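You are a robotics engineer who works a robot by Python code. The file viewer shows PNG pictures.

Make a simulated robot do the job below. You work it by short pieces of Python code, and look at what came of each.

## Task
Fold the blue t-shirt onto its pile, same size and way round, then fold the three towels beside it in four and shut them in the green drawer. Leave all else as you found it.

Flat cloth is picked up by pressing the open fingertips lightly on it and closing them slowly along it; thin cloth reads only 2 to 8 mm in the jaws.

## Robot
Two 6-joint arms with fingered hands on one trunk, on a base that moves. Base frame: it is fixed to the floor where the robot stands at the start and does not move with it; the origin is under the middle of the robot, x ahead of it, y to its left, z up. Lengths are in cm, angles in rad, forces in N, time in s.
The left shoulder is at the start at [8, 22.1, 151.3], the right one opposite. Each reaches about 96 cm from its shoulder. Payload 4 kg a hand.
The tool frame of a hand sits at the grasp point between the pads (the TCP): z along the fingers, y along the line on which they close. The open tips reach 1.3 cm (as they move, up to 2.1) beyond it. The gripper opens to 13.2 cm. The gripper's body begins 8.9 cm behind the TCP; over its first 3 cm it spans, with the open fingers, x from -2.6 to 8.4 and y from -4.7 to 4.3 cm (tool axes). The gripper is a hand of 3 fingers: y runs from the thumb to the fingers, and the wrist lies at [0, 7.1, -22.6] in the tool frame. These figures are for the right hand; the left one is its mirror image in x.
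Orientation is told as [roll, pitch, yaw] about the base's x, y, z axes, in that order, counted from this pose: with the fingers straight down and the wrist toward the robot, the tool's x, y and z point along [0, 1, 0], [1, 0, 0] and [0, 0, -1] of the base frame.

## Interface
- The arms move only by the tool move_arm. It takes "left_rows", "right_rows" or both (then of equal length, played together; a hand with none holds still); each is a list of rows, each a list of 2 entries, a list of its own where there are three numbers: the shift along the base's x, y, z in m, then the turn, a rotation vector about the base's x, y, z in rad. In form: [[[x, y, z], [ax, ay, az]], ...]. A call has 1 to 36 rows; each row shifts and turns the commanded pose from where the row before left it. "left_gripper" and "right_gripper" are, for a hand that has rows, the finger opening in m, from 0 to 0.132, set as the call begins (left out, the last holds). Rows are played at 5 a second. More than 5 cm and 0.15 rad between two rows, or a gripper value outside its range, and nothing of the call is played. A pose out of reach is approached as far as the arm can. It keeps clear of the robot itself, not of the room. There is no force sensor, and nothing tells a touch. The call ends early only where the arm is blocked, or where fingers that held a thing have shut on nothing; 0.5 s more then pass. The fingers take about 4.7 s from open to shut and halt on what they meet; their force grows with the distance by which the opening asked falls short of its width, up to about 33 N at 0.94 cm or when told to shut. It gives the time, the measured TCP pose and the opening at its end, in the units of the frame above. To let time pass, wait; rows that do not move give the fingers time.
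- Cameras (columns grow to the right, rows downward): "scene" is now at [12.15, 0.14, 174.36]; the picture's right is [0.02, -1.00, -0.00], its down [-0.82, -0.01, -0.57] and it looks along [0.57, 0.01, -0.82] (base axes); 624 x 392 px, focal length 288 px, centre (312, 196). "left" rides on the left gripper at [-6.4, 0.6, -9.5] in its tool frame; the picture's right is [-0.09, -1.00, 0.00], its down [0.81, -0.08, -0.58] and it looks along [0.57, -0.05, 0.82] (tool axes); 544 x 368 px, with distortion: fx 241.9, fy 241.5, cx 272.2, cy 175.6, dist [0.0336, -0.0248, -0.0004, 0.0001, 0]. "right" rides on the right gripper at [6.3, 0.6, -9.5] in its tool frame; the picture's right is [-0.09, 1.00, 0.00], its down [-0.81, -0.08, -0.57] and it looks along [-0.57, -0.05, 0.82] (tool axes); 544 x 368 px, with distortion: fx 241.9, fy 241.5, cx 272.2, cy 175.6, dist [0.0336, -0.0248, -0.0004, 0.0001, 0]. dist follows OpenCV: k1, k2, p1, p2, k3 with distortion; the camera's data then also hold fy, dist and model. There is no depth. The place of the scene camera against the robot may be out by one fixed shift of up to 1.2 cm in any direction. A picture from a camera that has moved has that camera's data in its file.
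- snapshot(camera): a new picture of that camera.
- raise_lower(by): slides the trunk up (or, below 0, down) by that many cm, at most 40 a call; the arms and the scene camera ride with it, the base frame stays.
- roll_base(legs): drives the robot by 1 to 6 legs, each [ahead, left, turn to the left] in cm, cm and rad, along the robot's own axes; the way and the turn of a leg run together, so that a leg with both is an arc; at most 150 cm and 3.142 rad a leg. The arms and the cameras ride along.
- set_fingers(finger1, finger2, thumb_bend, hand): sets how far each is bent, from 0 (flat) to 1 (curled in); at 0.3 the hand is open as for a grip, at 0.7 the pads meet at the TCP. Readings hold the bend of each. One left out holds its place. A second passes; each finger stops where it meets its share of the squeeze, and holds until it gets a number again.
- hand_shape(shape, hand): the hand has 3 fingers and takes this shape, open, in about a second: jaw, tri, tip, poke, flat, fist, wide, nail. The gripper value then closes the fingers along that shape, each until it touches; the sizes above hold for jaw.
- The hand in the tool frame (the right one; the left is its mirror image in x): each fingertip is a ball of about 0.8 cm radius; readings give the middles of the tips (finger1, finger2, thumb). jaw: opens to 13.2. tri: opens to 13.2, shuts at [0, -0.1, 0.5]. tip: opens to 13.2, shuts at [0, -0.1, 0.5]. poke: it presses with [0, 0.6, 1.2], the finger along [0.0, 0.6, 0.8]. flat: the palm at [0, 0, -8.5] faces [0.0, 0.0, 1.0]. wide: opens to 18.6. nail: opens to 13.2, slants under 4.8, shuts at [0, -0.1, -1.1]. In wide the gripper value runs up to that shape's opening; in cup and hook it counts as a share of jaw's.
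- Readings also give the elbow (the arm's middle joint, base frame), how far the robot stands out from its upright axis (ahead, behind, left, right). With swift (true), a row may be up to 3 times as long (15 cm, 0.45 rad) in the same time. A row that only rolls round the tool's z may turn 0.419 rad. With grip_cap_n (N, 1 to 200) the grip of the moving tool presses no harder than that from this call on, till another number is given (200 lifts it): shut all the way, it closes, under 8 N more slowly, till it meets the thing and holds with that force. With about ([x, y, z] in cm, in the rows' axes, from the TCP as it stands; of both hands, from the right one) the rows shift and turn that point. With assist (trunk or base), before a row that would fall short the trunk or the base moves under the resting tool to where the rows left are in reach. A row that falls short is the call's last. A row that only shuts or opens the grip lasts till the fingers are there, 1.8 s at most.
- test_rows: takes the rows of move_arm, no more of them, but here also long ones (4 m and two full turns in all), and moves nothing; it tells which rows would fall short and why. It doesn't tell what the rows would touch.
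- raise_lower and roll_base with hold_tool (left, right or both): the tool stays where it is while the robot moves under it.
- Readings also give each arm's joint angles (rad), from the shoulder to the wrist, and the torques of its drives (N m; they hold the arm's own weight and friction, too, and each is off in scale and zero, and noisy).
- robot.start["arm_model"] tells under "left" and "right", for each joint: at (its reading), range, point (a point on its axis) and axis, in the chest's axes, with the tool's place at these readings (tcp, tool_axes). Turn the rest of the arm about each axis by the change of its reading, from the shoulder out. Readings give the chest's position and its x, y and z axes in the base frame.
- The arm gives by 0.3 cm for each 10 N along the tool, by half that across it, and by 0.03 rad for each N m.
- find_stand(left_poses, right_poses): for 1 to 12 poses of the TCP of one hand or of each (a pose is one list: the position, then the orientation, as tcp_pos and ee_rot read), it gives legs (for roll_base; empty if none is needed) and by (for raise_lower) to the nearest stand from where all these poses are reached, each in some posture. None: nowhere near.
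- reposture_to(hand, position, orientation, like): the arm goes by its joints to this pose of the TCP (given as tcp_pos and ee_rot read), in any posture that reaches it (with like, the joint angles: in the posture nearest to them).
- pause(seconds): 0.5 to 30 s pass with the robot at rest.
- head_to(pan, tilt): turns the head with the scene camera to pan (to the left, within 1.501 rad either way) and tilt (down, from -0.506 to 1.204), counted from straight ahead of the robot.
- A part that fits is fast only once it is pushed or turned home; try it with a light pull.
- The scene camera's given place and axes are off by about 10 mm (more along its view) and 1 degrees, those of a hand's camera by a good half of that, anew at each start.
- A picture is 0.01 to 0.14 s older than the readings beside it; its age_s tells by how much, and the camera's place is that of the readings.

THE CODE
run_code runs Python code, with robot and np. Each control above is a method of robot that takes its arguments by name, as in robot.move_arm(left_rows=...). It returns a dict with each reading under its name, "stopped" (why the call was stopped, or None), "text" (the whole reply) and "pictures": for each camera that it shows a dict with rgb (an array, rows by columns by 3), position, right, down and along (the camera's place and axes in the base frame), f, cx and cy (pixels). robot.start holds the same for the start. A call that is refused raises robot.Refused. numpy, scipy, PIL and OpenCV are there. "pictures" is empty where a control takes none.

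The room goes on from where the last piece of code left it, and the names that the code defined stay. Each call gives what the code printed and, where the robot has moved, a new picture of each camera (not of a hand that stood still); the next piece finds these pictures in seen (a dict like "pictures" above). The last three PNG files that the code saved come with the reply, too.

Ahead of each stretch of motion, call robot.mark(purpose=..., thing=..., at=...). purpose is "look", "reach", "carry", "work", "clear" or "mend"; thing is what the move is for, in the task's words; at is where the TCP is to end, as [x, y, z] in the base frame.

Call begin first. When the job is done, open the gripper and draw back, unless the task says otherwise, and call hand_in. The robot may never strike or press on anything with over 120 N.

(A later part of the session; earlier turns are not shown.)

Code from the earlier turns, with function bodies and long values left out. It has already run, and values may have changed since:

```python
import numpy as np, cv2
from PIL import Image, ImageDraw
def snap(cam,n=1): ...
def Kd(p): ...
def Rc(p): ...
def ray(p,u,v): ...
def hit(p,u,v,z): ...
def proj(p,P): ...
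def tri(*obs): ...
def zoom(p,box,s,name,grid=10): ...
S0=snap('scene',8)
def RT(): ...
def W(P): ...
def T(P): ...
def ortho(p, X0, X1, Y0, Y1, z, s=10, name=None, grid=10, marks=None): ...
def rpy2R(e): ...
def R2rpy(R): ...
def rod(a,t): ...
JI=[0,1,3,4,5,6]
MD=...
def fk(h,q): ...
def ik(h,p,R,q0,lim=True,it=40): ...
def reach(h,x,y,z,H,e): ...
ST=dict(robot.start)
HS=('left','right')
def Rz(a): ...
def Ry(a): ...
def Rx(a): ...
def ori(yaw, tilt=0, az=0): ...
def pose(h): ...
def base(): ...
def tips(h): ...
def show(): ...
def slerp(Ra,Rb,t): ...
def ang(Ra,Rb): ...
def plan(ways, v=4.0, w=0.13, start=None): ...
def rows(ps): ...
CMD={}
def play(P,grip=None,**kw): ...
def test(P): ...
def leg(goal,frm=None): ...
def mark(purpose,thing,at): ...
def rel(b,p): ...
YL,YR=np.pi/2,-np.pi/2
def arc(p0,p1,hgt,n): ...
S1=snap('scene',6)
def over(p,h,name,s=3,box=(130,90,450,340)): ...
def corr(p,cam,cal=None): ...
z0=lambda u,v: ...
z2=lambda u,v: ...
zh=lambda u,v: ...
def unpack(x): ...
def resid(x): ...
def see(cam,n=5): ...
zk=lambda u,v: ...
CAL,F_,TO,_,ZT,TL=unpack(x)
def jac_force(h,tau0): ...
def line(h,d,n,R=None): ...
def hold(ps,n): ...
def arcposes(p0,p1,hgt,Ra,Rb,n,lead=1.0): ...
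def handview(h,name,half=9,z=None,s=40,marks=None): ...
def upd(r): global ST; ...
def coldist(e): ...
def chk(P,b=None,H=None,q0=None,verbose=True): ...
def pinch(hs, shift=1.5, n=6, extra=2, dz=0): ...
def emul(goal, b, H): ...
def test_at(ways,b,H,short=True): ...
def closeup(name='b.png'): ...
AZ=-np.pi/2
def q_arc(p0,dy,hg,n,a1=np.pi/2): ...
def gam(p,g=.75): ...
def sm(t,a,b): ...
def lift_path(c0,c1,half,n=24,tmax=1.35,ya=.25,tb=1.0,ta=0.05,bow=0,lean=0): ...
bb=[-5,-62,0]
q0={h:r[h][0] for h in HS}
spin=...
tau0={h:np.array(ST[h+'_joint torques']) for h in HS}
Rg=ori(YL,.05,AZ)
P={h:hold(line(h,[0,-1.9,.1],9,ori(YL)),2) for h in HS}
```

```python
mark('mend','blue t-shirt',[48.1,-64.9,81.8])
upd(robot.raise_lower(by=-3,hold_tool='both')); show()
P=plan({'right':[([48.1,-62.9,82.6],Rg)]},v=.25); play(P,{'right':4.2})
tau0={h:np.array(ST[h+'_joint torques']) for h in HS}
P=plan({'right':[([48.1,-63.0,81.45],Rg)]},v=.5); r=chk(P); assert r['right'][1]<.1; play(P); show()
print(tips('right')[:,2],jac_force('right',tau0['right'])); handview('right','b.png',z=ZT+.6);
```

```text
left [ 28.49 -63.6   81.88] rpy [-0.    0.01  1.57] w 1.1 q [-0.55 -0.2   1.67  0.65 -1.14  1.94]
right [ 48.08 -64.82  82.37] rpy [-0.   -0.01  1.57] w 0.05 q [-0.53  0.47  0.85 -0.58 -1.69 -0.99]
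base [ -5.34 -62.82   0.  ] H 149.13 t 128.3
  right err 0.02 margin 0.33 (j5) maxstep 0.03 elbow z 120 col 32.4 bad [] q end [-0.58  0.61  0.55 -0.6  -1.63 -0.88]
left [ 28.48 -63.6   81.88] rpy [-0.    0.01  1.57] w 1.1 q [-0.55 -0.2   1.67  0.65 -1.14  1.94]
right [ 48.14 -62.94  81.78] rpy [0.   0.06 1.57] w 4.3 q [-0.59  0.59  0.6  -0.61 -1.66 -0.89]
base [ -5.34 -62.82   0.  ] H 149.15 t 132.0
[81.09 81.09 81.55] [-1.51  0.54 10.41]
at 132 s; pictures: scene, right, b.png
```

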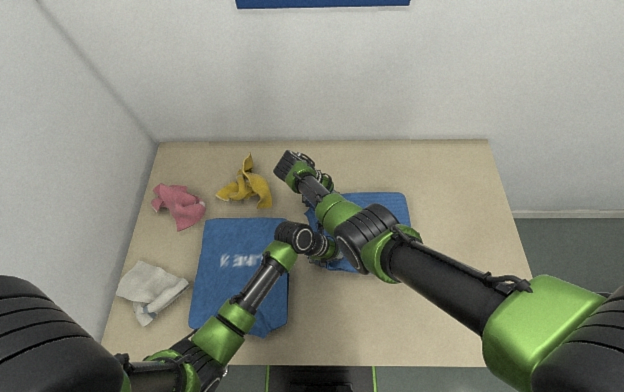

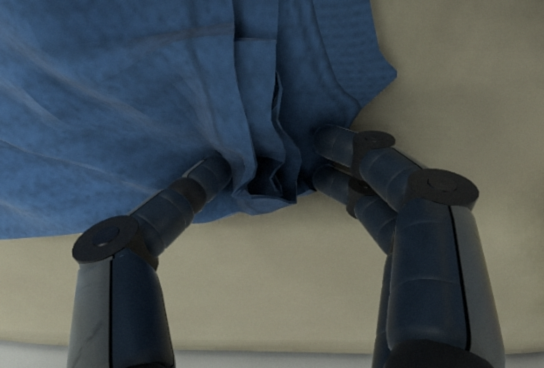

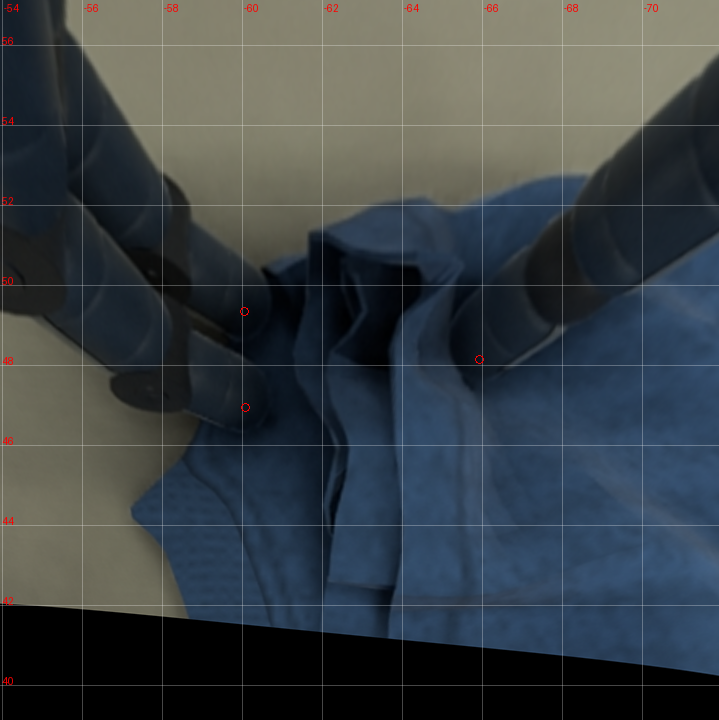

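```python
P={'right':hold(line('right',[0,-1.9,.1],9,ori(YL)),2)}; play(P,{'right':0}); show(); closeup()
```

```text
left [ 28.48 -63.6   81.88] rpy [-0.    0.01  1.57] w 1.1 q [-0.55 -0.2   1.67  0.65 -1.14  1.94]
right [ 48.17 -64.9   81.77] rpy [-0.01  0.01  1.57] w 0.96 q [-0.54  0.48  0.8  -0.59 -1.67 -0.97]
base [ -5.34 -62.82   0.  ] H 149.13 t 134.9
at 135 s; pictures: scene, right, b.png
```

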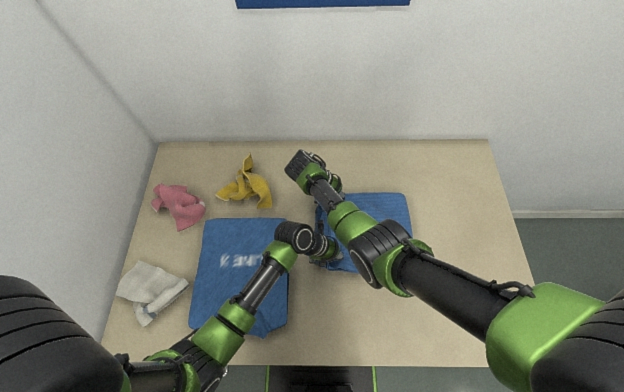

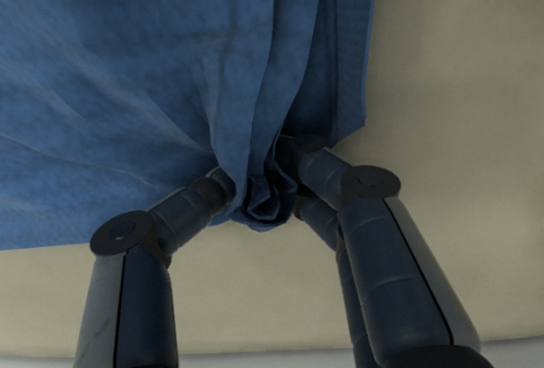

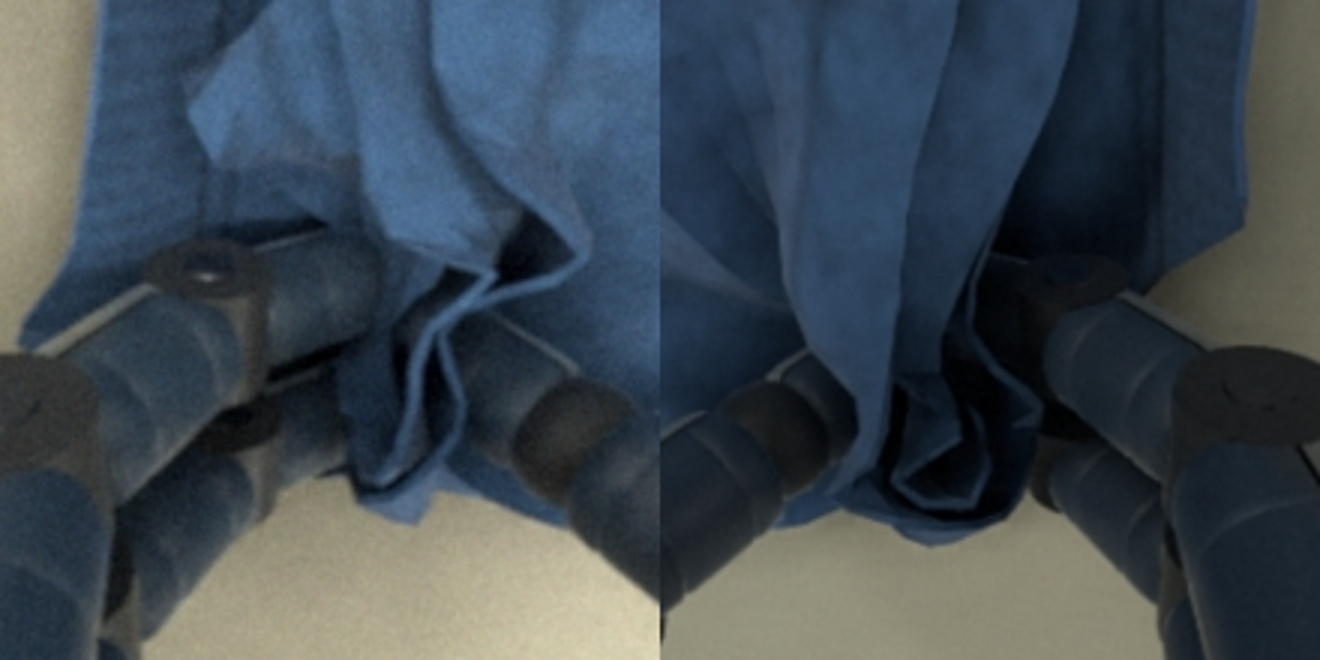

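```python
def lift_path2(c1,n=26,tmax=1.35,ya=.12,ta=.25,tb=.97,lean=.35,half1=9.9):
    pl,pr=CMD['left'][0].copy(),CMD['right'][0].copy(); pl[2]=pr[2]=81.8; c0=(pl+pr)/2; d=(pr-pl)/2; P={'left':[CMD['left']],'right':[CMD['right']]}
    for i in range(1,n+1):
        t=i/n; c=c0+(np.array(c1,float)-c0)*t+np.array([0,-5*np.sin(np.pi*t),0]); a=-np.pi/2*sm(t,ya,1); tl=tmax*np.clip((t-ta)/(tb-ta),0,1); dd=d+(np.array([half1,0,0])-d)*t
        for h,sg in (('left',-1),('right',1)): P[h].append((c+sg*Rz(a)@dd,Ry(-lean*np.sin(np.pi*t))@Rz(a)@ori(YL,tl,np.pi/2)))
    return P
LP=lift_path2([50,-65,115]); r=chk(LP); test(LP)
print(max(ang(a[1],b[1]) for a,b in zip(LP['left'][:-1],LP['left'][1:])))
assert max(r[h][1] for h in HS)<.1
mark('carry','blue t-shirt',[11,-28.8,86])
play({h:LP[h][:9] for h in HS}); show()
```

```text
left err 0.01 margin 0.28 (j5) maxstep 0.13 elbow z 111 col 15.2 bad [] q end [-0.49 -0.11  2.25 -0.29 -1.55  0.41]
  right err 0.00 margin 0.23 (j5) maxstep 0.14 elbow z 111 col 13.5 bad [] q end [-0.35 -0.16  2.3  -0.21 -1.52  0.3 ]
every row is in reach
left fingertips at the last pose, as now bent (base frame): [[125.2, -37.7, 115.1], [125.4, -35.3, 114.9], [124.6, -36.4, 113.2]]
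right fingertips at the last pose, as now bent (base frame): [[122.4, -54.9, 114.8], [122.0, -57.3, 114.9], [121.5, -56.0, 113.4]]
0.12402541929597018
left [ 32.28 -66.28  91.99] rpy [-0.29 -0.15  1.43] w 1.08 q [-0.73 -0.17  1.94  0.34 -1.26  2.02]
right [ 51.48 -70.91  92.03] rpy [-0.29 -0.15  1.43] w 0.84 q [-0.41  0.22  1.49 -0.61 -1.78 -1.  ]
base [ -5.34 -62.82   0.  ] H 149.13 t 137.4
at 138 s; pictures: scene, right, left
```

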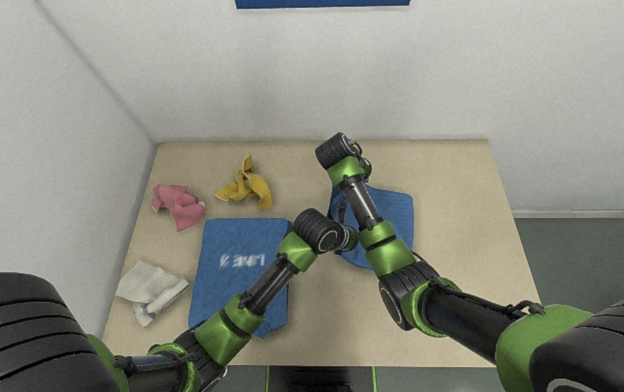

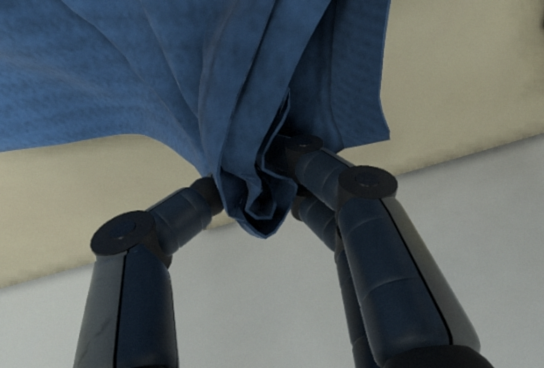

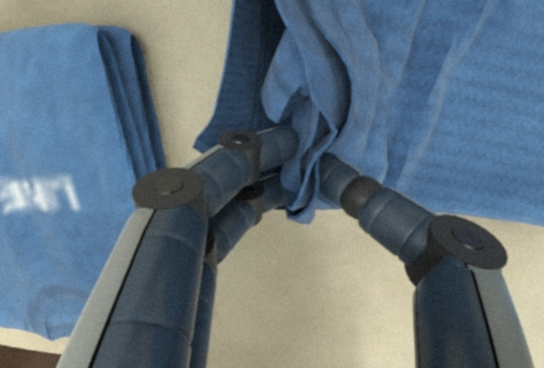

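```python
play({h:LP[h][8:] for h in HS}); show()
```

```text
left [ 50.02 -55.08 115.03] rpy [-0.01 -1.35  0.01] w 1.01 q [-0.5  -0.11  2.26 -0.29 -1.55  0.41]
right [ 50.02 -74.97 115.04] rpy [-0.   -1.35  0.  ] w 0.74 q [-0.36 -0.17  2.31 -0.22 -1.52  0.3 ]
base [ -5.34 -62.82   0.  ] H 149.13 t 142.1
at 143 s; pictures: scene, right, left
```

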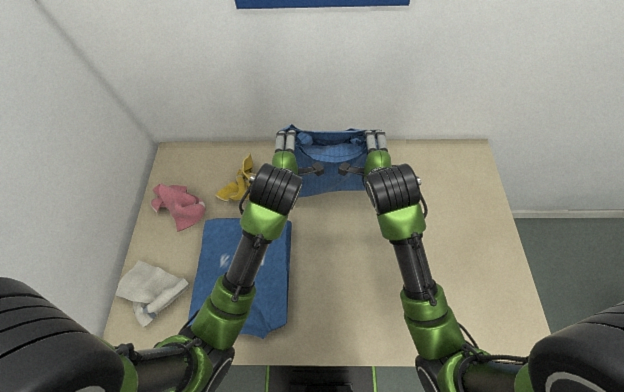

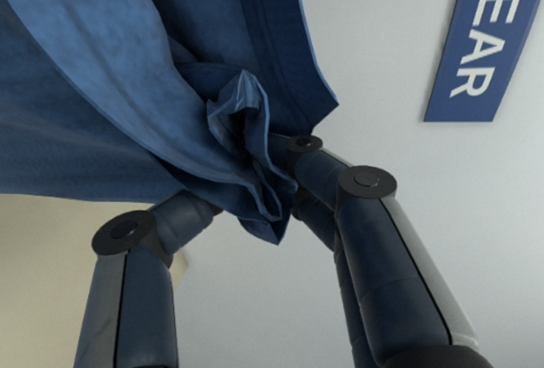

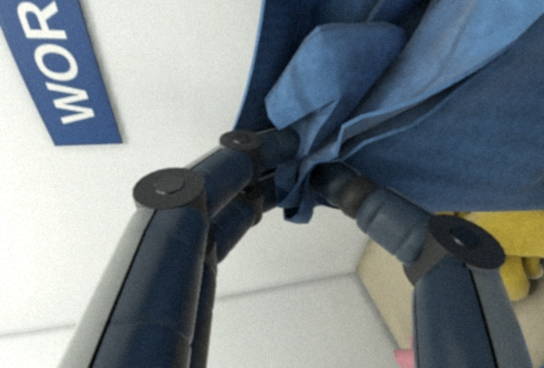

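```python
C=see('scene',2); zoom(gam(C),(250,110,410,230),8,'a.png',10)
def hitX(p,u,v,X):
    o=T(p['position']); r=RT().T@ray(p,u,v); return o+r*(X-o[0])/r[0]
for X in (48,50,52,54): print(X,hitX(C,330,193,X))
def lay_path(x0,z0,x1,z1,yc,half,t0,t1,n=18):
    return {h:[(np.array([x0+(x1-x0)*i/n,yc+sg*half,z0+(z1-z0)*i/n]),ori(0,t0+(t1-t0)*i/n)) for i in range(n+1)] for h,sg in (('left',1),('right',-1))}
for bx in (-19,-22,-25):
    print(bx); chk(lay_path(41,114,11,86.5,-38.7,9.9,1.35,.7),[bx,-39,0],149.1)
```

```text
48 [ 48.   -66.19  88.72]
50 [ 50.   -66.37  84.73]
52 [ 52.   -66.54  80.74]
54 [ 54.   -66.72  76.75]
-19
  left err 0.01 margin 0.37 (j3) maxstep 0.04 elbow z 111 col 14.5 bad [] q end [-0.74 -0.54  2.03  0.   -1.48  0.74]
  right err 0.00 margin 0.37 (j3) maxstep 0.04 elbow z 111 col 14.6 bad [] q end [-0.77 -0.53  2.02  0.   -1.49  0.77]
-22
  left err 0.00 margin 0.43 (j3) maxstep 0.04 elbow z 111 col 14.5 bad [] q end [-0.64 -0.48  1.99  0.   -1.51  0.64]
  right err 0.01 margin 0.43 (j3) maxstep 0.04 elbow z 111 col 14.6 bad [] q end [-0.66 -0.47  1.99  0.   -1.51  0.66]
-25
  left err 0.00 margin 0.44 (j5) maxstep 0.04 elbow z 111 col 14.5 bad [] q end [-0.56 -0.42  1.95  0.   -1.53  0.56]
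  right err 0.00 margin 0.43 (j5) maxstep 0.04 elbow z 111 col 14.5 bad [] q end [-0.58 -0.41  1.95  0.   -1.54  0.58]
at 143 s; pictures: a.png
```

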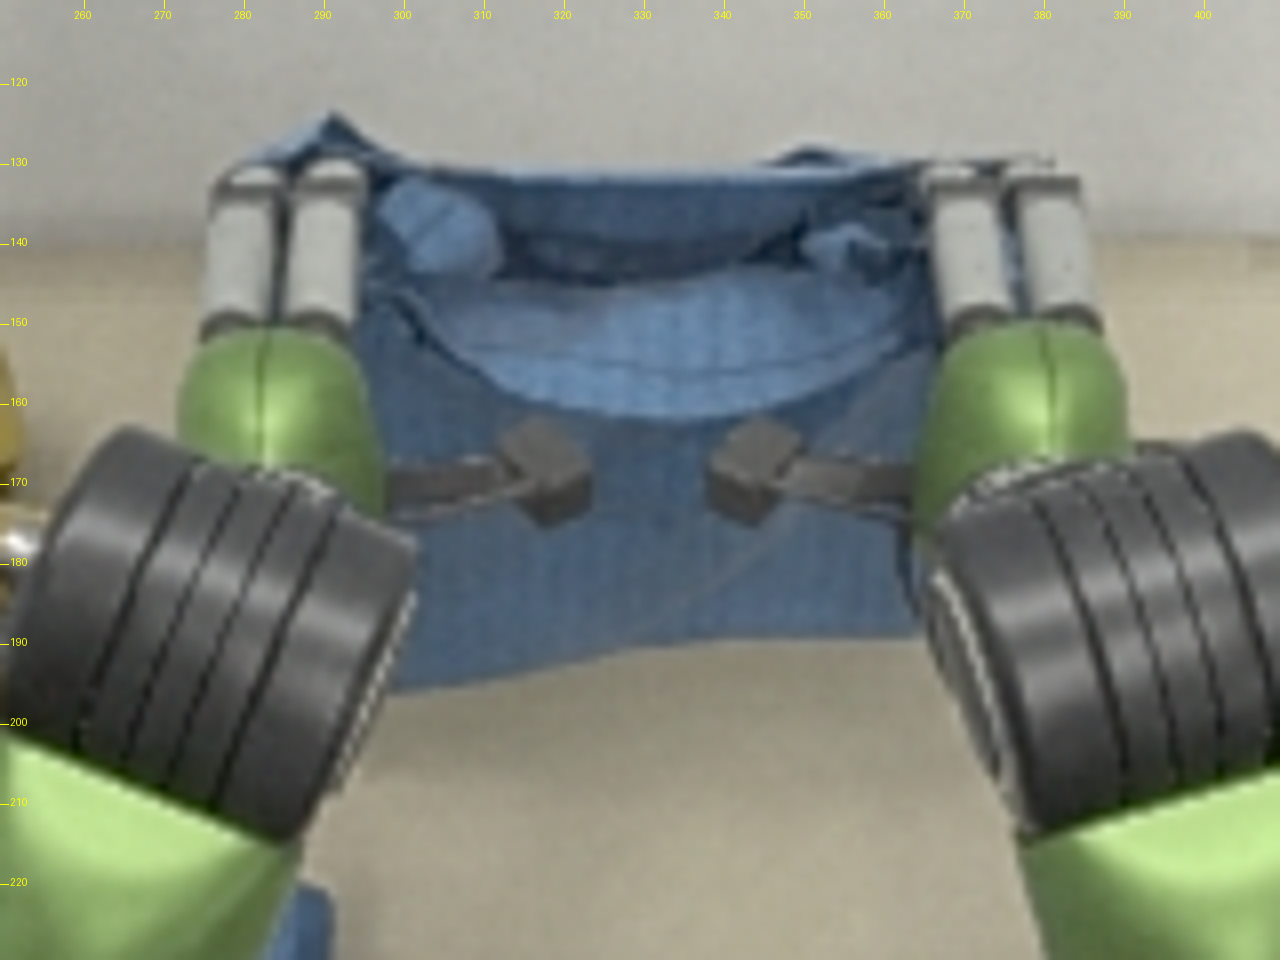

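```python
chk(lay_path(41,114,11,86.5,-38.7,9.9,1.35,.7),[-15.5,-39,0],149.1)
upd(robot.roll_base(legs=[leg([-15.5,-38.5,0])])); show()
C=see('scene',2); zoom(gam(C),(230,100,410,340),5,'a.png',10)
```

```text
left err 0.00 margin 0.30 (j3) maxstep 0.04 elbow z 111 col 14.6 bad [] q end [-0.9  -0.61  2.06  0.   -1.45  0.9 ]
  right err 0.00 margin 0.30 (j3) maxstep 0.04 elbow z 111 col 14.7 bad [] q end [-0.92 -0.6   2.05  0.   -1.46  0.92]
left [ 39.75 -30.72 115.03] rpy [-0.02 -1.35  0.02] w 1.01 q [-0.5  -0.12  2.26 -0.29 -1.55  0.41]
right [ 39.73 -50.61 115.06] rpy [-0.01 -1.35  0.01] w 0.74 q [-0.36 -0.17  2.31 -0.22 -1.52  0.3 ]
base [-15.12 -38.71  -0.  ] H 149.13 t 145.4
at 146 s; pictures: scene, right, left, a.png
```

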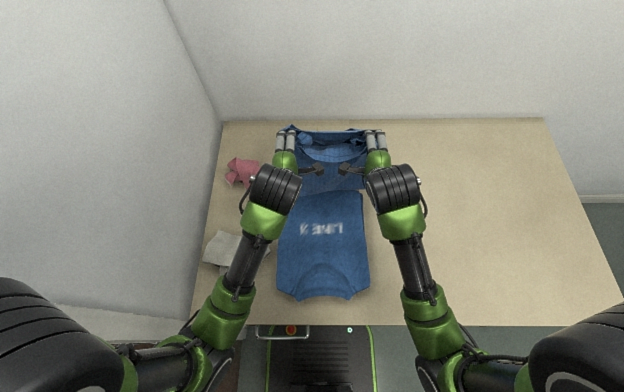

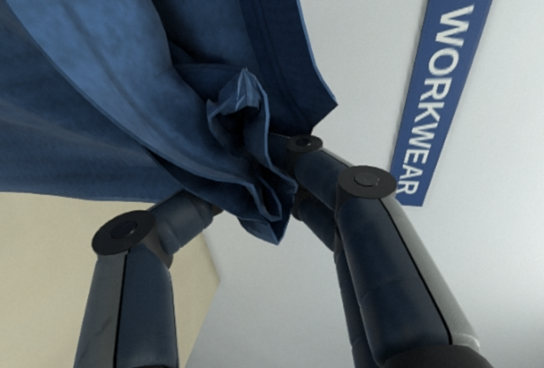

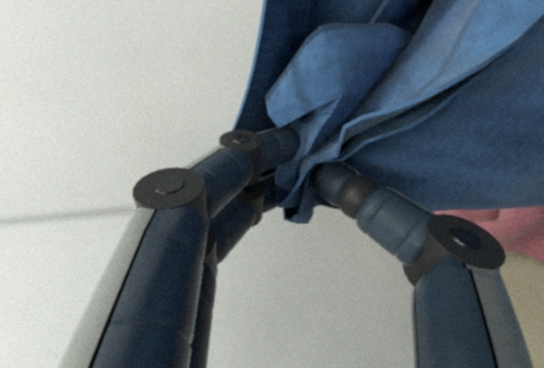

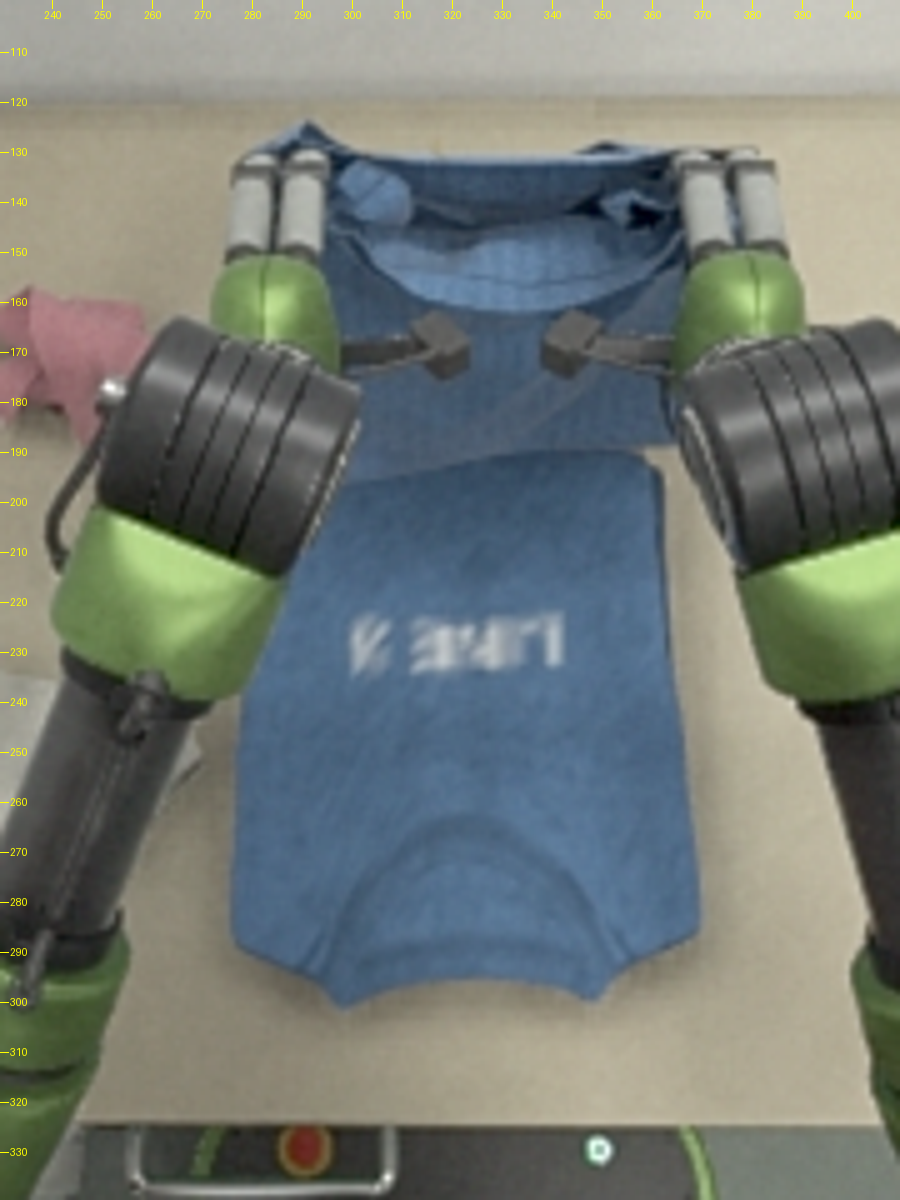

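```python
pts=[(41.3,114.2),(42,112.5)]+[(42-28.3*(1-.1*np.sin(2*a))*np.sin(a),84.3+28.2*(1-.1*np.sin(2*a))*np.cos(a)) for a in np.linspace(.1,1.42,15)]
print(np.round(pts,1).tolist())
P={h:[pose(h)]+[(np.array([X,(-40.6+1.9*min(1,(i+1)/2))+sg*9.95,z]),ori(0,1.35-.6*max(0,i-1)/15)) for i,(X,z) in enumerate(pts)] for h,sg in (('left',1),('right',-1))}
r=chk(P); test(P); assert max(r[h][1] for h in HS)<.1
play(P); show()
C=see('scene',3); ortho(gam(C),-5,55,-65,-12,85,18,'a.png',5)
```

```text
[[41.3, 114.2], [42.0, 112.5], [39.2, 111.8], [36.7, 110.9], [34.4, 109.9], [32.2, 108.6], [30.1, 107.3], [28.1, 105.9], [26.2, 104.3], [24.5, 102.7], [22.8, 101.0], [21.2, 99.2], [19.7, 97.3], [18.3, 95.2], [17.0, 93.1], [15.8, 90.8], [14.9, 88.4]]
  left err 0.00 margin 0.21 (j3) maxstep 0.06 elbow z 111 col 14.7 bad [] q end [-0.8  -0.57  2.08 -0.04 -1.48  0.8 ]
  right err 0.00 margin 0.21 (j3) maxstep 0.06 elbow z 111 col 14.7 bad [] q end [-0.8  -0.57  2.08 -0.04 -1.48  0.8 ]
every row is in reach
left fingertips at the last pose, as now bent (base frame): [[94.5, -6.2, 88.2], [94.8, -3.9, 88.0], [93.2, -4.8, 87.2]]
right fingertips at the last pose, as now bent (base frame): [[91.6, -23.4, 87.9], [91.3, -25.8, 88.0], [90.2, -24.4, 87.3]]
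left [ 14.8  -28.95  88.48] rpy [-0.   -0.75  0.  ] w 0.98 q [-0.81 -0.56  2.08 -0.04 -1.49  0.81]
right [ 14.88 -48.74  88.38] rpy [-0.   -0.75 -0.  ] w 0.72 q [-0.79 -0.57  2.08 -0.04 -1.48  0.79]
base [-15.12 -38.73  -0.  ] H 149.13 t 151.0
at 153 s; pictures: scene, right, left, a.png
```

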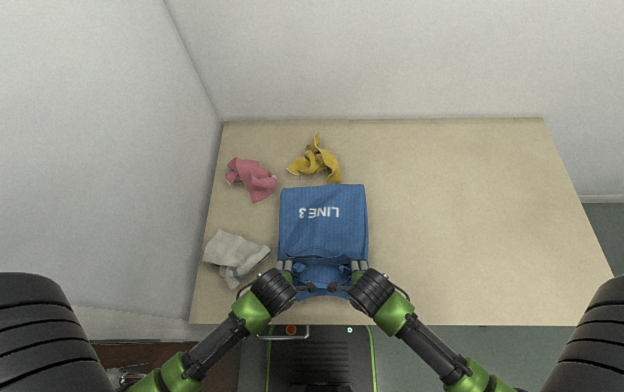

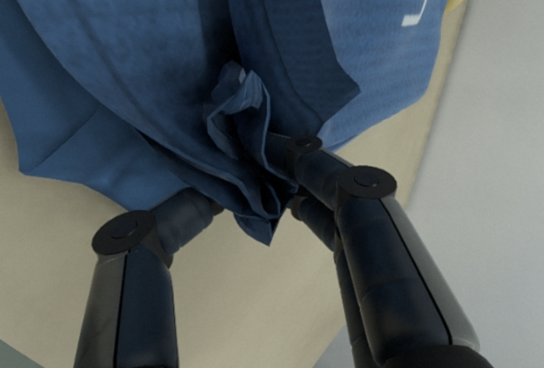

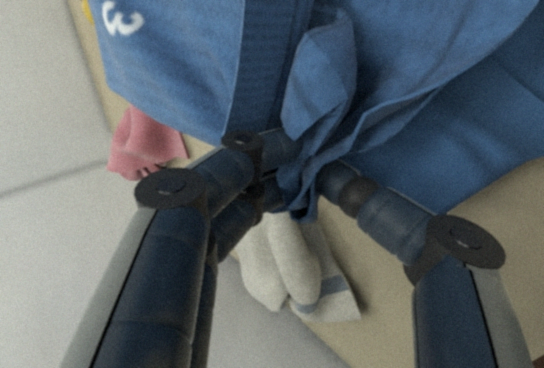

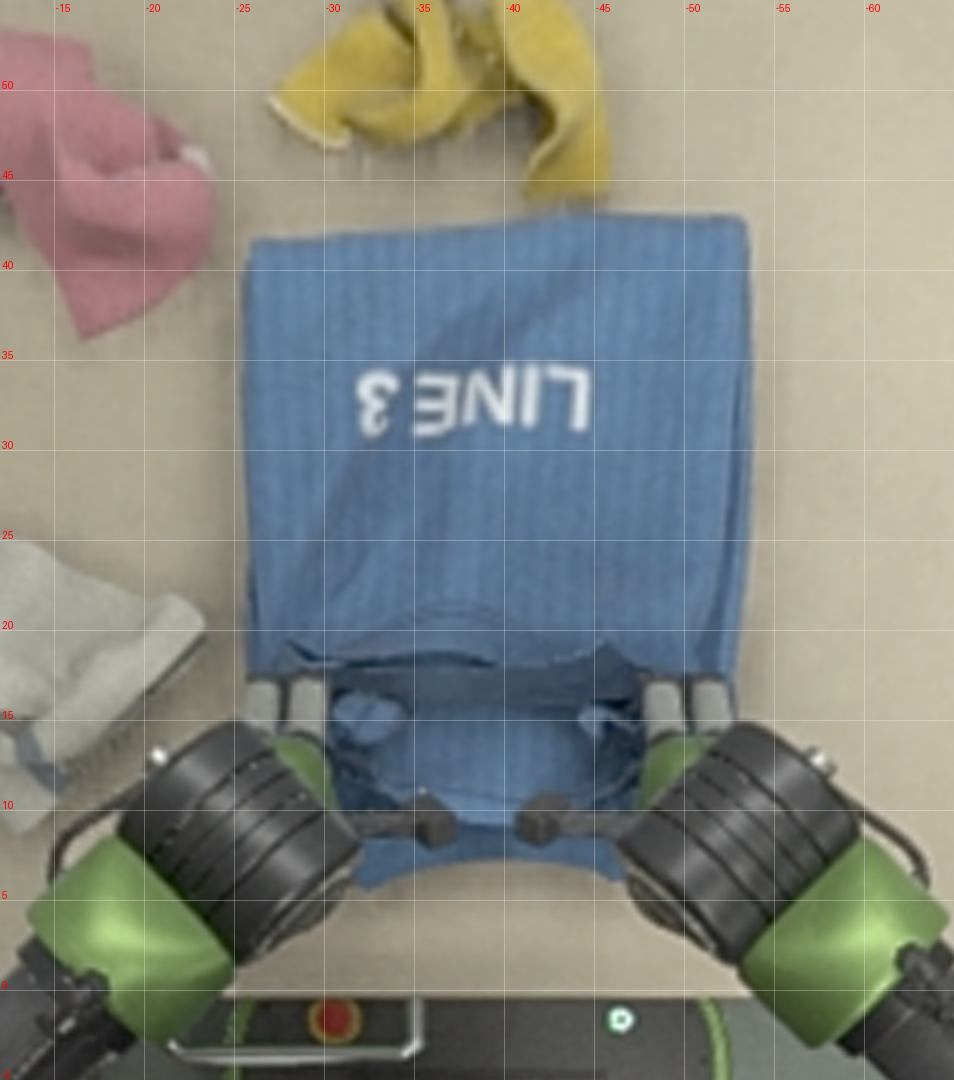

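```python
P=plan({'left':[([12.9,-28.2,86.3],ori(0,.75))],'right':[([12.3,-48.4,86.3],ori(0,.75))]},v=1); chk(P); play(P)
mark('clear','blue t-shirt',[2,-27,90])
play({h:line(h,[-.3,0,.6],5) for h in HS},{'left':2.8,'right':2.8})
pl=CMD['left'][0];pr=CMD['right'][0]
P=plan({'left':[(pl+[-4,-.3,-.3],ori(0,.55)),(pl+[-9,-.5,-.8],ori(0,.4)),(pl+[-10,4,4],ori(0,.5))],'right':[(pr+[-4,.5,-.3],ori(0,.55)),(pr+[-9,1,-.8],ori(0,.4)),(pr+[-9.5,-4,4],ori(0,.5))]},v=[1.3,1.5,2.5],start=CMD)
r=chk(P); test(P)
assert max(r[h][1] for h in HS)<.1
play(P); show()
C=see('scene',3); ortho(gam(C),-5,55,-65,-12,85,18,'a.png',5)
```

```text
left err 0.01 margin 0.48 (j3) maxstep 0.02 elbow z 115 col 22.3 bad [] q end [-0.86 -0.6   2.03 -0.04 -1.4   0.87]
  right err 0.00 margin 0.49 (j3) maxstep 0.03 elbow z 116 col 22.3 bad [] q end [-0.93 -0.6   2.03 -0.04 -1.41  0.94]
STOPPED: stopped in row 4 (left hand): the arm was blocked; the commanded pose is now the measured one
  !! stopped in row 4 (left hand): the arm was blocked; the commanded pose is now the measured one
  left err 0.00 margin 0.26 (j3) maxstep 0.07 elbow z 116 col 24.0 bad [] q end [-0.97 -0.81  2.3   0.16 -1.61  0.96]
  right err 0.01 margin 0.27 (j3) maxstep 0.07 elbow z 116 col 24.5 bad [] q end [-1.02 -0.8   2.3   0.17 -1.61  1.02]
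every row is in reach
left fingertips at the last pose, as now bent (base frame): [[85.7, -0.7, 92.1], [86.1, 1.7, 92.1], [82.0, 1.1, 90.0]]
right fingertips at the last pose, as now bent (base frame): [[81.3, -25.7, 91.8], [80.8, -28.0, 91.8], [77.0, -26.2, 89.7]]
STOPPED: stopped in row 2 (left hand): the arm was blocked; the commanded pose is now the measured one
  !! stopped in row 2 (left hand): the arm was blocked; the commanded pose is now the measured one
left [ 13.69 -29.5   87.84] rpy [-0.03 -0.75  0.02] w 2.76 q [-0.83 -0.59  2.07 -0.02 -1.42  0.84]
right [ 12.3  -48.35  87.13] rpy [ 0.01 -0.73 -0.01] w 2.83 q [-0.93 -0.58  2.06 -0.03 -1.46  0.94]
base [-15.19 -38.61   0.  ] H 149.21 t 157.8
at 159 s; pictures: scene, right, left, a.png
```

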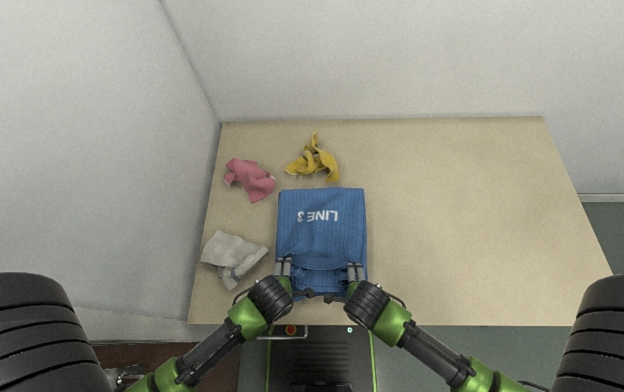

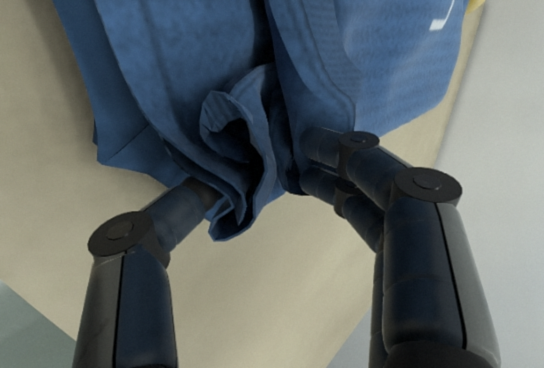

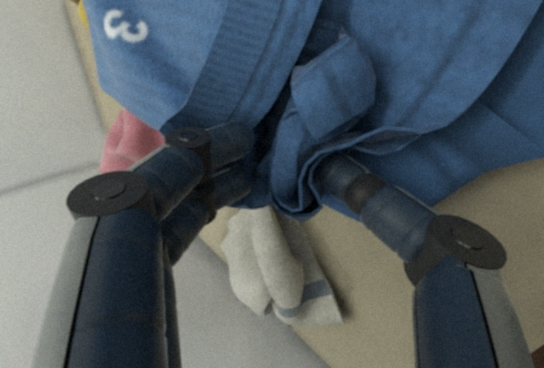

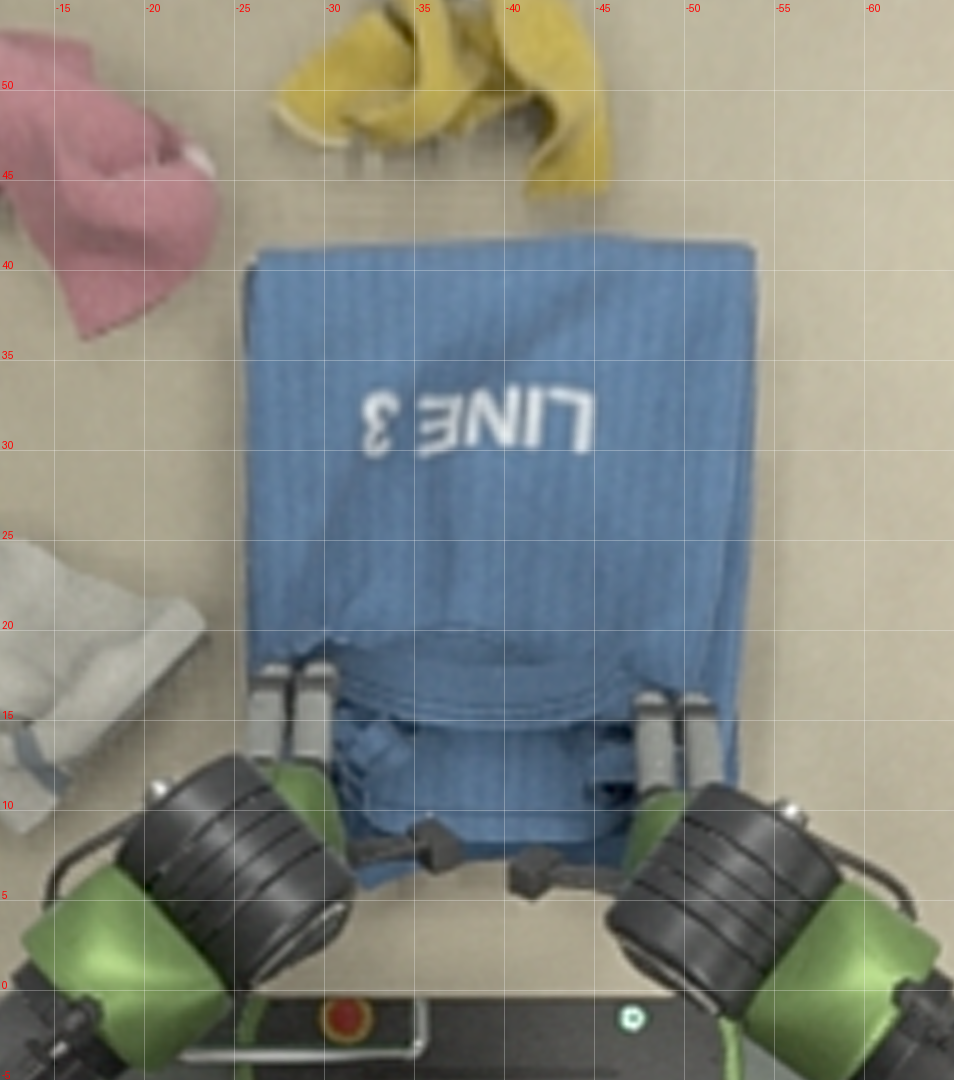

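```python
print('elbow',T(ST['left_elbow']),'stands out',ST['stands out'],ST['left_joint torques'])
C=see('scene',3); C0=corr(S0,'scene'); C1=corr(S1,'scene')
zoom(gam(C,.6),(0,280,260,392),6,'a.png',10); zoom(gam(C1,.6),(190,100,300,280),6,'b.png',10)
```

```text
elbow [-19.42  -3.4  116.  ] stands out [32.0, 29.0, 42.0, 45.0] [-4.35, -11.09, -0.11, 6.68, -0.18, 0.16, 0.13]
at 159 s; pictures: a.png, b.png
```

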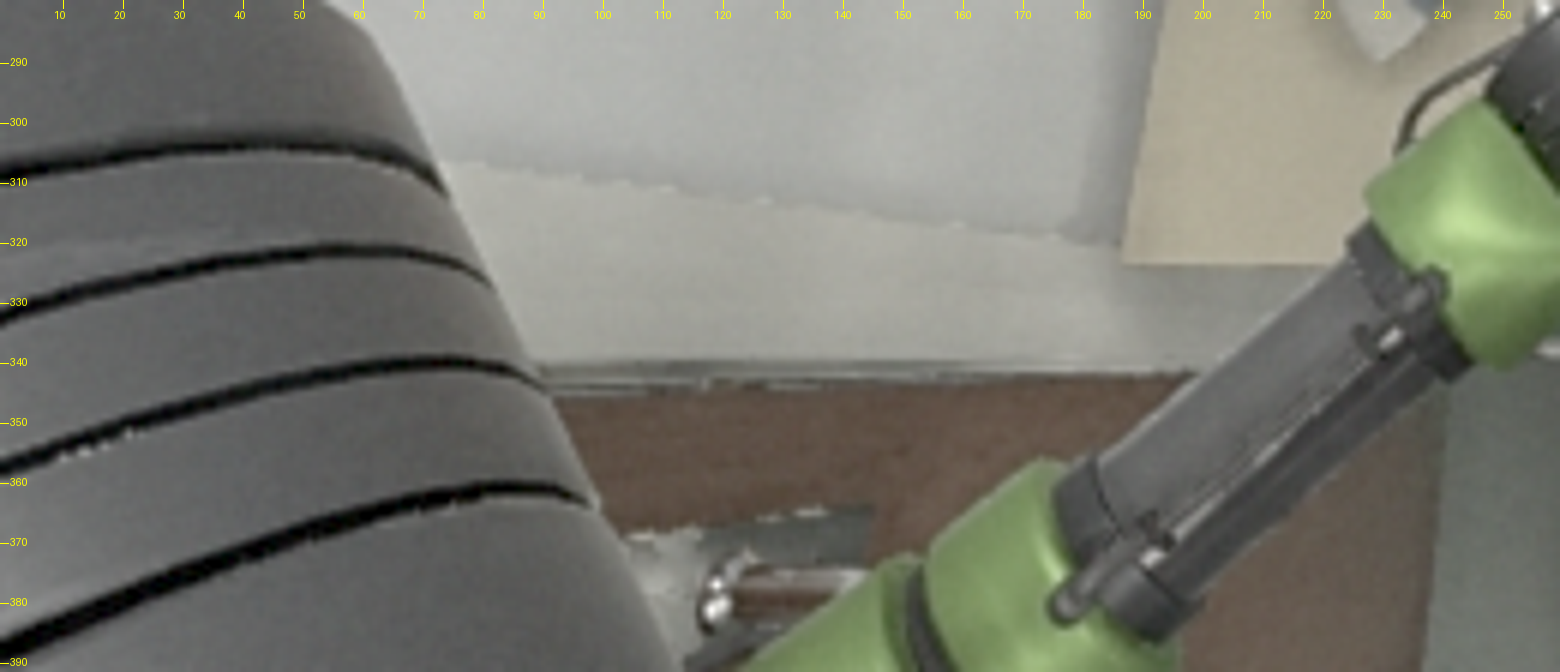

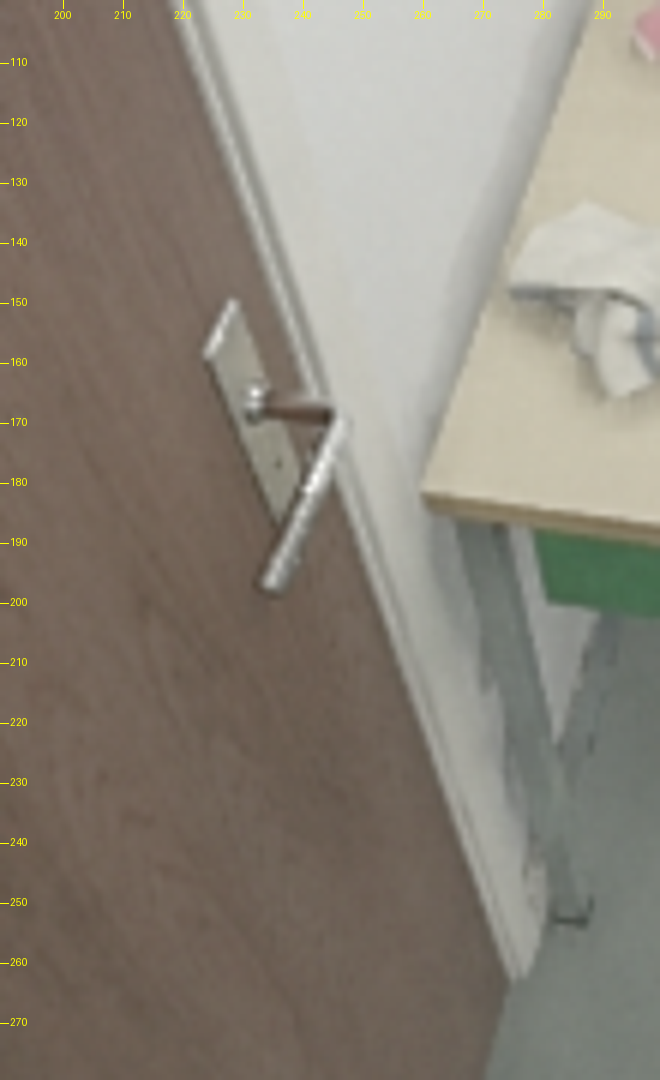

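```python
def chk(P,b=None,H=None,q0=None,verbose=True):
    b=base() if b is None else b; H=ST['chest position'][2] if H is None else H; res={}
    for h in P:
        q=np.array(ST[h+'_joint angles'])[JI] if q0 is None else np.array(q0[h]); worst=0;mm=9;dq=0;bad=[];ez=999;cd=99;jm=0;ey=-999;wy=-999;wx=-999
        for i,(p,R) in enumerate(P[h]):
            pc=Rz(-b[2])@(p-np.array([b[0],b[1],H]))-np.array([.2,0,0]); qn,e=ik(h,pc,Rz(-b[2])@R,q,it=100 if i==0 else 40)
            if i: dq=max(dq,np.abs(qn-q).max())
            q=qn; worst=max(worst,e); mg=np.minimum(q-MD[h]['rng'][:,0],MD[h]['rng'][:,1]-q)
            if mg.min()<mm: mm=mg.min(); jm=mg.argmin()+1
            pts=fk(h,q)[2]; el=pts[2]; ez=min(ez,el[2]+H); cd=min(cd,coldist(el)); ey=max(ey,rel(b,el)[1]); wr=rel(b,pts[4]); wy=max(wy,wr[1]); wx=max(wx,wr[0])
            if e>.15: bad.append(i)
        ok=worst<.15 and ey<-11 and wy<-5 and wx<68 and cd>5 and ez>90
        res[h]=(q,worst,mm,dq,cd,ok)
        if verbose: print(' ',h,'OK' if ok else 'NOT OK','err %.2f margin %.2f (j%d) step %.2f elbow z %.0f Y %.0f col %.1f wrist Y %.0f X %.0f'%(worst,mm,jm,dq,ez,ey,cd,wy,wx),bad or '','q',q)
    return res
def go(P,grip=None,**kw):
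    r=chk(P); assert all(r[h][5] for h in P),'path not ok'
    t=robot.test_rows(**{h+'_rows':rows(P[h])[:36] for h in P})['text']
    assert 'every row is in reach' in t, t
    r=play(P,grip,**kw); assert not r['stopped'] and 'out of reach' not in r['text'],'stopped'
    return r
chk({h:[pose(h)] for h in HS},[-25,-45,0])
mark('mend','left elbow off the door',pose('left')[0])
upd(robot.roll_base(legs=[leg([-25,-45,0])],hold_tool='both')); show(); print('elbow',T(ST['left_elbow']),ST['left_joint torques'])
```

```text
left OK err 0.01 margin 0.51 (j5) step 0.00 elbow z 114 Y -19 col 13.8 wrist Y -29 X 3  q [-0.29 -0.44  1.99  0.   -1.49  0.3 ]
  right OK err 0.00 margin 0.46 (j5) step 0.00 elbow z 112 Y -72 col 16.7 wrist Y -48 X 2  q [-0.76 -0.29  1.87 -0.02 -1.55  0.76]
STOPPED: stopped in leg 1: the robot was blocked; the commanded pose is now the measured one
  !! stopped in leg 1: the robot was blocked; the commanded pose is now the measured one
left [ 13.77 -29.49  87.97] rpy [-0.03 -0.76  0.03] w 2.76 q [-0.83 -0.58  2.07 -0.02 -1.43  0.83]
right [ 12.03 -48.37  87.21] rpy [ 0.01 -0.74 -0.01] w 2.83 q [-0.92 -0.59  2.06 -0.03 -1.44  0.93]
base [-15.44 -38.81   0.  ] H 149.14 t 162.6
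elbow [-19.35  -3.8  115.8 ] [-4.43, -3.52, -0.09, 6.71, -0.15, 0.17, 0.09]
at 163 s; pictures: scene
```

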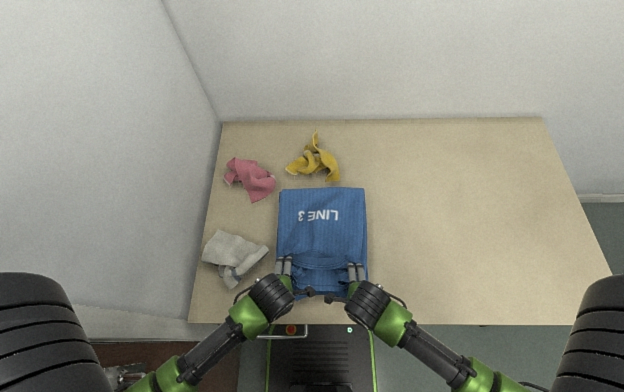

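```python
print(ST['text'])
X,e=tri((C1,232,166.5),(C,119,379)); Xh=T(X); print('rosette',Xh,e)
print('bend',T(hit(C1,246,169,Xh[2])),'end',T(hit(C1,234.5,197,Xh[2])))
def hitY(p,u,v,Y):
    o=T(p['position']); r=RT().T@ray(p,u,v); return o+r*(Y-o[1])/r[1]
print('plate top',hitY(C1,228.5,150,Xh[1]+.5),hitY(C1,224,159,Xh[1]+.5))
q=np.array(ST['left_joint angles'])[JI]; b=base(); H=ST['chest position'][2]
print([rel(b,p)+[0,0,H] for p in fk('left',q)[2]])
```

```text
time: 162.6
left_tcp_pos: [93.24, -5.41, 87.97]
left_ee_rot: [-0.033, -0.757, -0.131]
left_width: 2.76
left_shape: tip
left_bend: [0.61, 0.62, 0.62]
left_fingertips: [[-1.26, 2.24, 0.57], [1.22, 2.28, 0.52], [0.01, -2.36, 0.38]]
left_joint angles: [-0.826, -0.585, 0.0, 2.072, -0.023, -1.428, 0.834]
left_joint torques: [-4.43, -3.52, -0.09, 6.71, -0.15, 0.17, 0.09]
left_elbow: [64.6, 25.2, 115.8]
right_tcp_pos: [88.53, -23.78, 87.21]
right_ee_rot: [0.014, -0.738, -0.171]
right_width: 2.83
right_shape: tip
right_bend: [0.61, 0.61, 0.62]
right_fingertips: [[1.19, 2.35, 0.52], [-1.19, 2.21, 0.54], [-0.04, -2.37, 0.36]]
right_joint angles: [-0.92, -0.59, 0.0, 2.061, -0.026, -1.442, 0.927]
right_joint torques: [-0.52, -2.33, 0.72, 6.36, -0.35, 0.04, 0.24]
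right_elbow: [54.6, -45.3, 115.9]
trunk travel left (down, up): [-74.4, 9.6]
robot x, y, heading: [62.92, -9.99, -0.156]
stands out: [32.0, 29.0, 42.0, 44.0]
chest position: [62.61, -10.48, 149.14]
chest axes: [[0.9876, -0.1567, 0.002], [0.1567, 0.9876, 0.0041], [-0.0026, -0.0037, 1.0]]
head pan, tilt: [0.0, 1.1]
stopped in leg 1: the robot was blocked; the commanded pose is now the measured one
rosette [-11.41   1.99 102.39] [0.03, 0.03]
bend [-11.68  -2.91 102.39] end [-22.81  -2.86 102.39]
plate top [ -9.2    2.49 107.75] [-13.15   2.49 107.89]
[array([ -7.86, -16.69, 159.53]), array([ -7.83, -16.69, 149.17]), array([-19.69,  -3.83, 115.78]), array([-12.48, -11.59, 111.1 ]), array([  3.28, -28.59, 109.19]), array([  3.7 , -28.78, 102.21])]
at 163 s; pictures: none, as the robot has not moved
```

```python
pl=pose('left')[0];pr=pose('right')[0]
P=plan({'left':[(pl+[0,0,-.3],ori(0,.42))],'right':[(pr+[0,0,0],ori(0,.42))]},w=.06)
chk(P); chk({h:P[h][-1:] for h in HS}); test(P)
play(P); show(); print('elbow',T(ST['left_elbow']),ST['left_joint torques'],ST['chest axes'],ST['stands out'])
```

```text
left NOT OK err 0.00 margin 0.16 (j5) step 0.07 elbow z 113 Y -4 col 17.0 wrist Y -29 X 11  q [-0.61 -0.42  2.03  0.16 -1.84  0.63]
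  right OK err 0.01 margin 0.20 (j5) step 0.06 elbow z 114 Y -69 col 18.1 wrist Y -48 X 9  q [-0.64 -0.46  2.05  0.17 -1.81  0.66]
  left NOT OK err 0.00 margin 0.16 (j5) step 0.00 elbow z 113 Y -10 col 17.0 wrist Y -29 X 11  q [-0.61 -0.42  2.03  0.16 -1.84  0.63]
  right OK err 0.00 margin 0.20 (j5) step 0.00 elbow z 114 Y -69 col 18.1 wrist Y -48 X 9  q [-0.64 -0.46  2.05  0.17 -1.81  0.66]
every row is in reach
left fingertips at the last pose, as now bent (base frame): [[95.5, -6.8, 88.0], [95.9, -4.4, 88.0], [91.6, -4.9, 86.3]]
right fingertips at the last pose, as now bent (base frame): [[91.2, -23.2, 87.6], [90.7, -25.6, 87.6], [86.7, -23.7, 85.8]]
left [ 14.02 -29.29  87.57] rpy [-0.01 -0.42  0.  ] w 2.76 q [-0.59 -0.42  2.04  0.16 -1.84  0.62]
right [ 12.27 -48.55  87.09] rpy [-0.   -0.42  0.01] w 2.83 q [-0.63 -0.46  2.05  0.16 -1.81  0.65]
base [-15.44 -38.81   0.  ] H 149.13 t 165.7
elbow [-17.24 -10.04 113.4 ] [0.61, 0.62, -0.1, 6.36, 0.08, -0.07, 0.07] [[0.9876, -0.1567, -0.0004], [0.1567, 0.9876, 0.0], [0.0004, -0.0001, 1.0]] [34.0, 29.0, 36.0, 37.0]
at 166 s; pictures: scene, right, left
```

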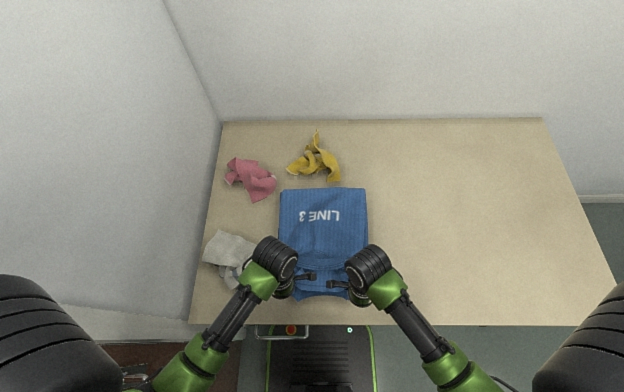

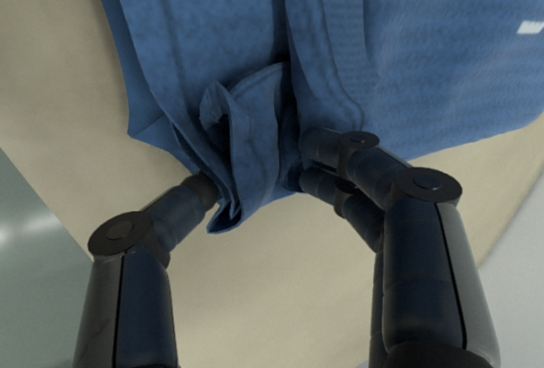

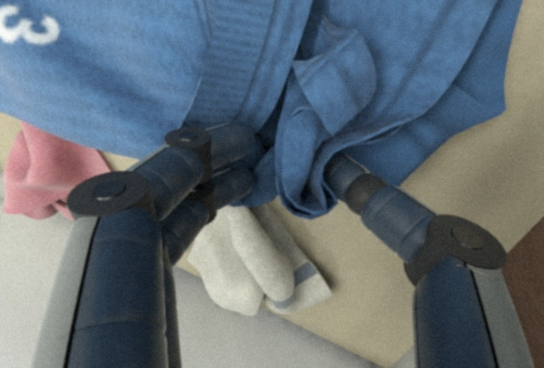

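```python
mark('clear','blue t-shirt',[1,-29,87])
play({'left':line('left',[-.5,0,-.9],2),'right':line('right',[0,0,-.4],2)})
upd(robot.roll_base(legs=[[-12,0,0]])); show()
C=see('scene',4); ortho(gam(C),-5,55,-65,-12,85,18,'a.png',5)
Ll=see('left',2);Rr=see('right',2)
Image.fromarray(np.hstack([Ll['rgb'],gam(Rr,.7)['rgb']])).resize((1632,552),Image.BICUBIC).save('b.png')
```

```text
left [  1.68 -29.32  86.69] rpy [-0.01 -0.42  0.  ] w 2.76 q [-0.61 -0.43  2.02  0.17 -1.81  0.63]
right [  0.49 -48.59  86.68] rpy [-0.01 -0.42  0.  ] w 2.83 q [-0.63 -0.46  2.04  0.16 -1.8   0.65]
base [-27.24 -38.61   0.  ] H 149.13 t 172.8
at 173 s; pictures: scene, right, left, a.png, b.png
```

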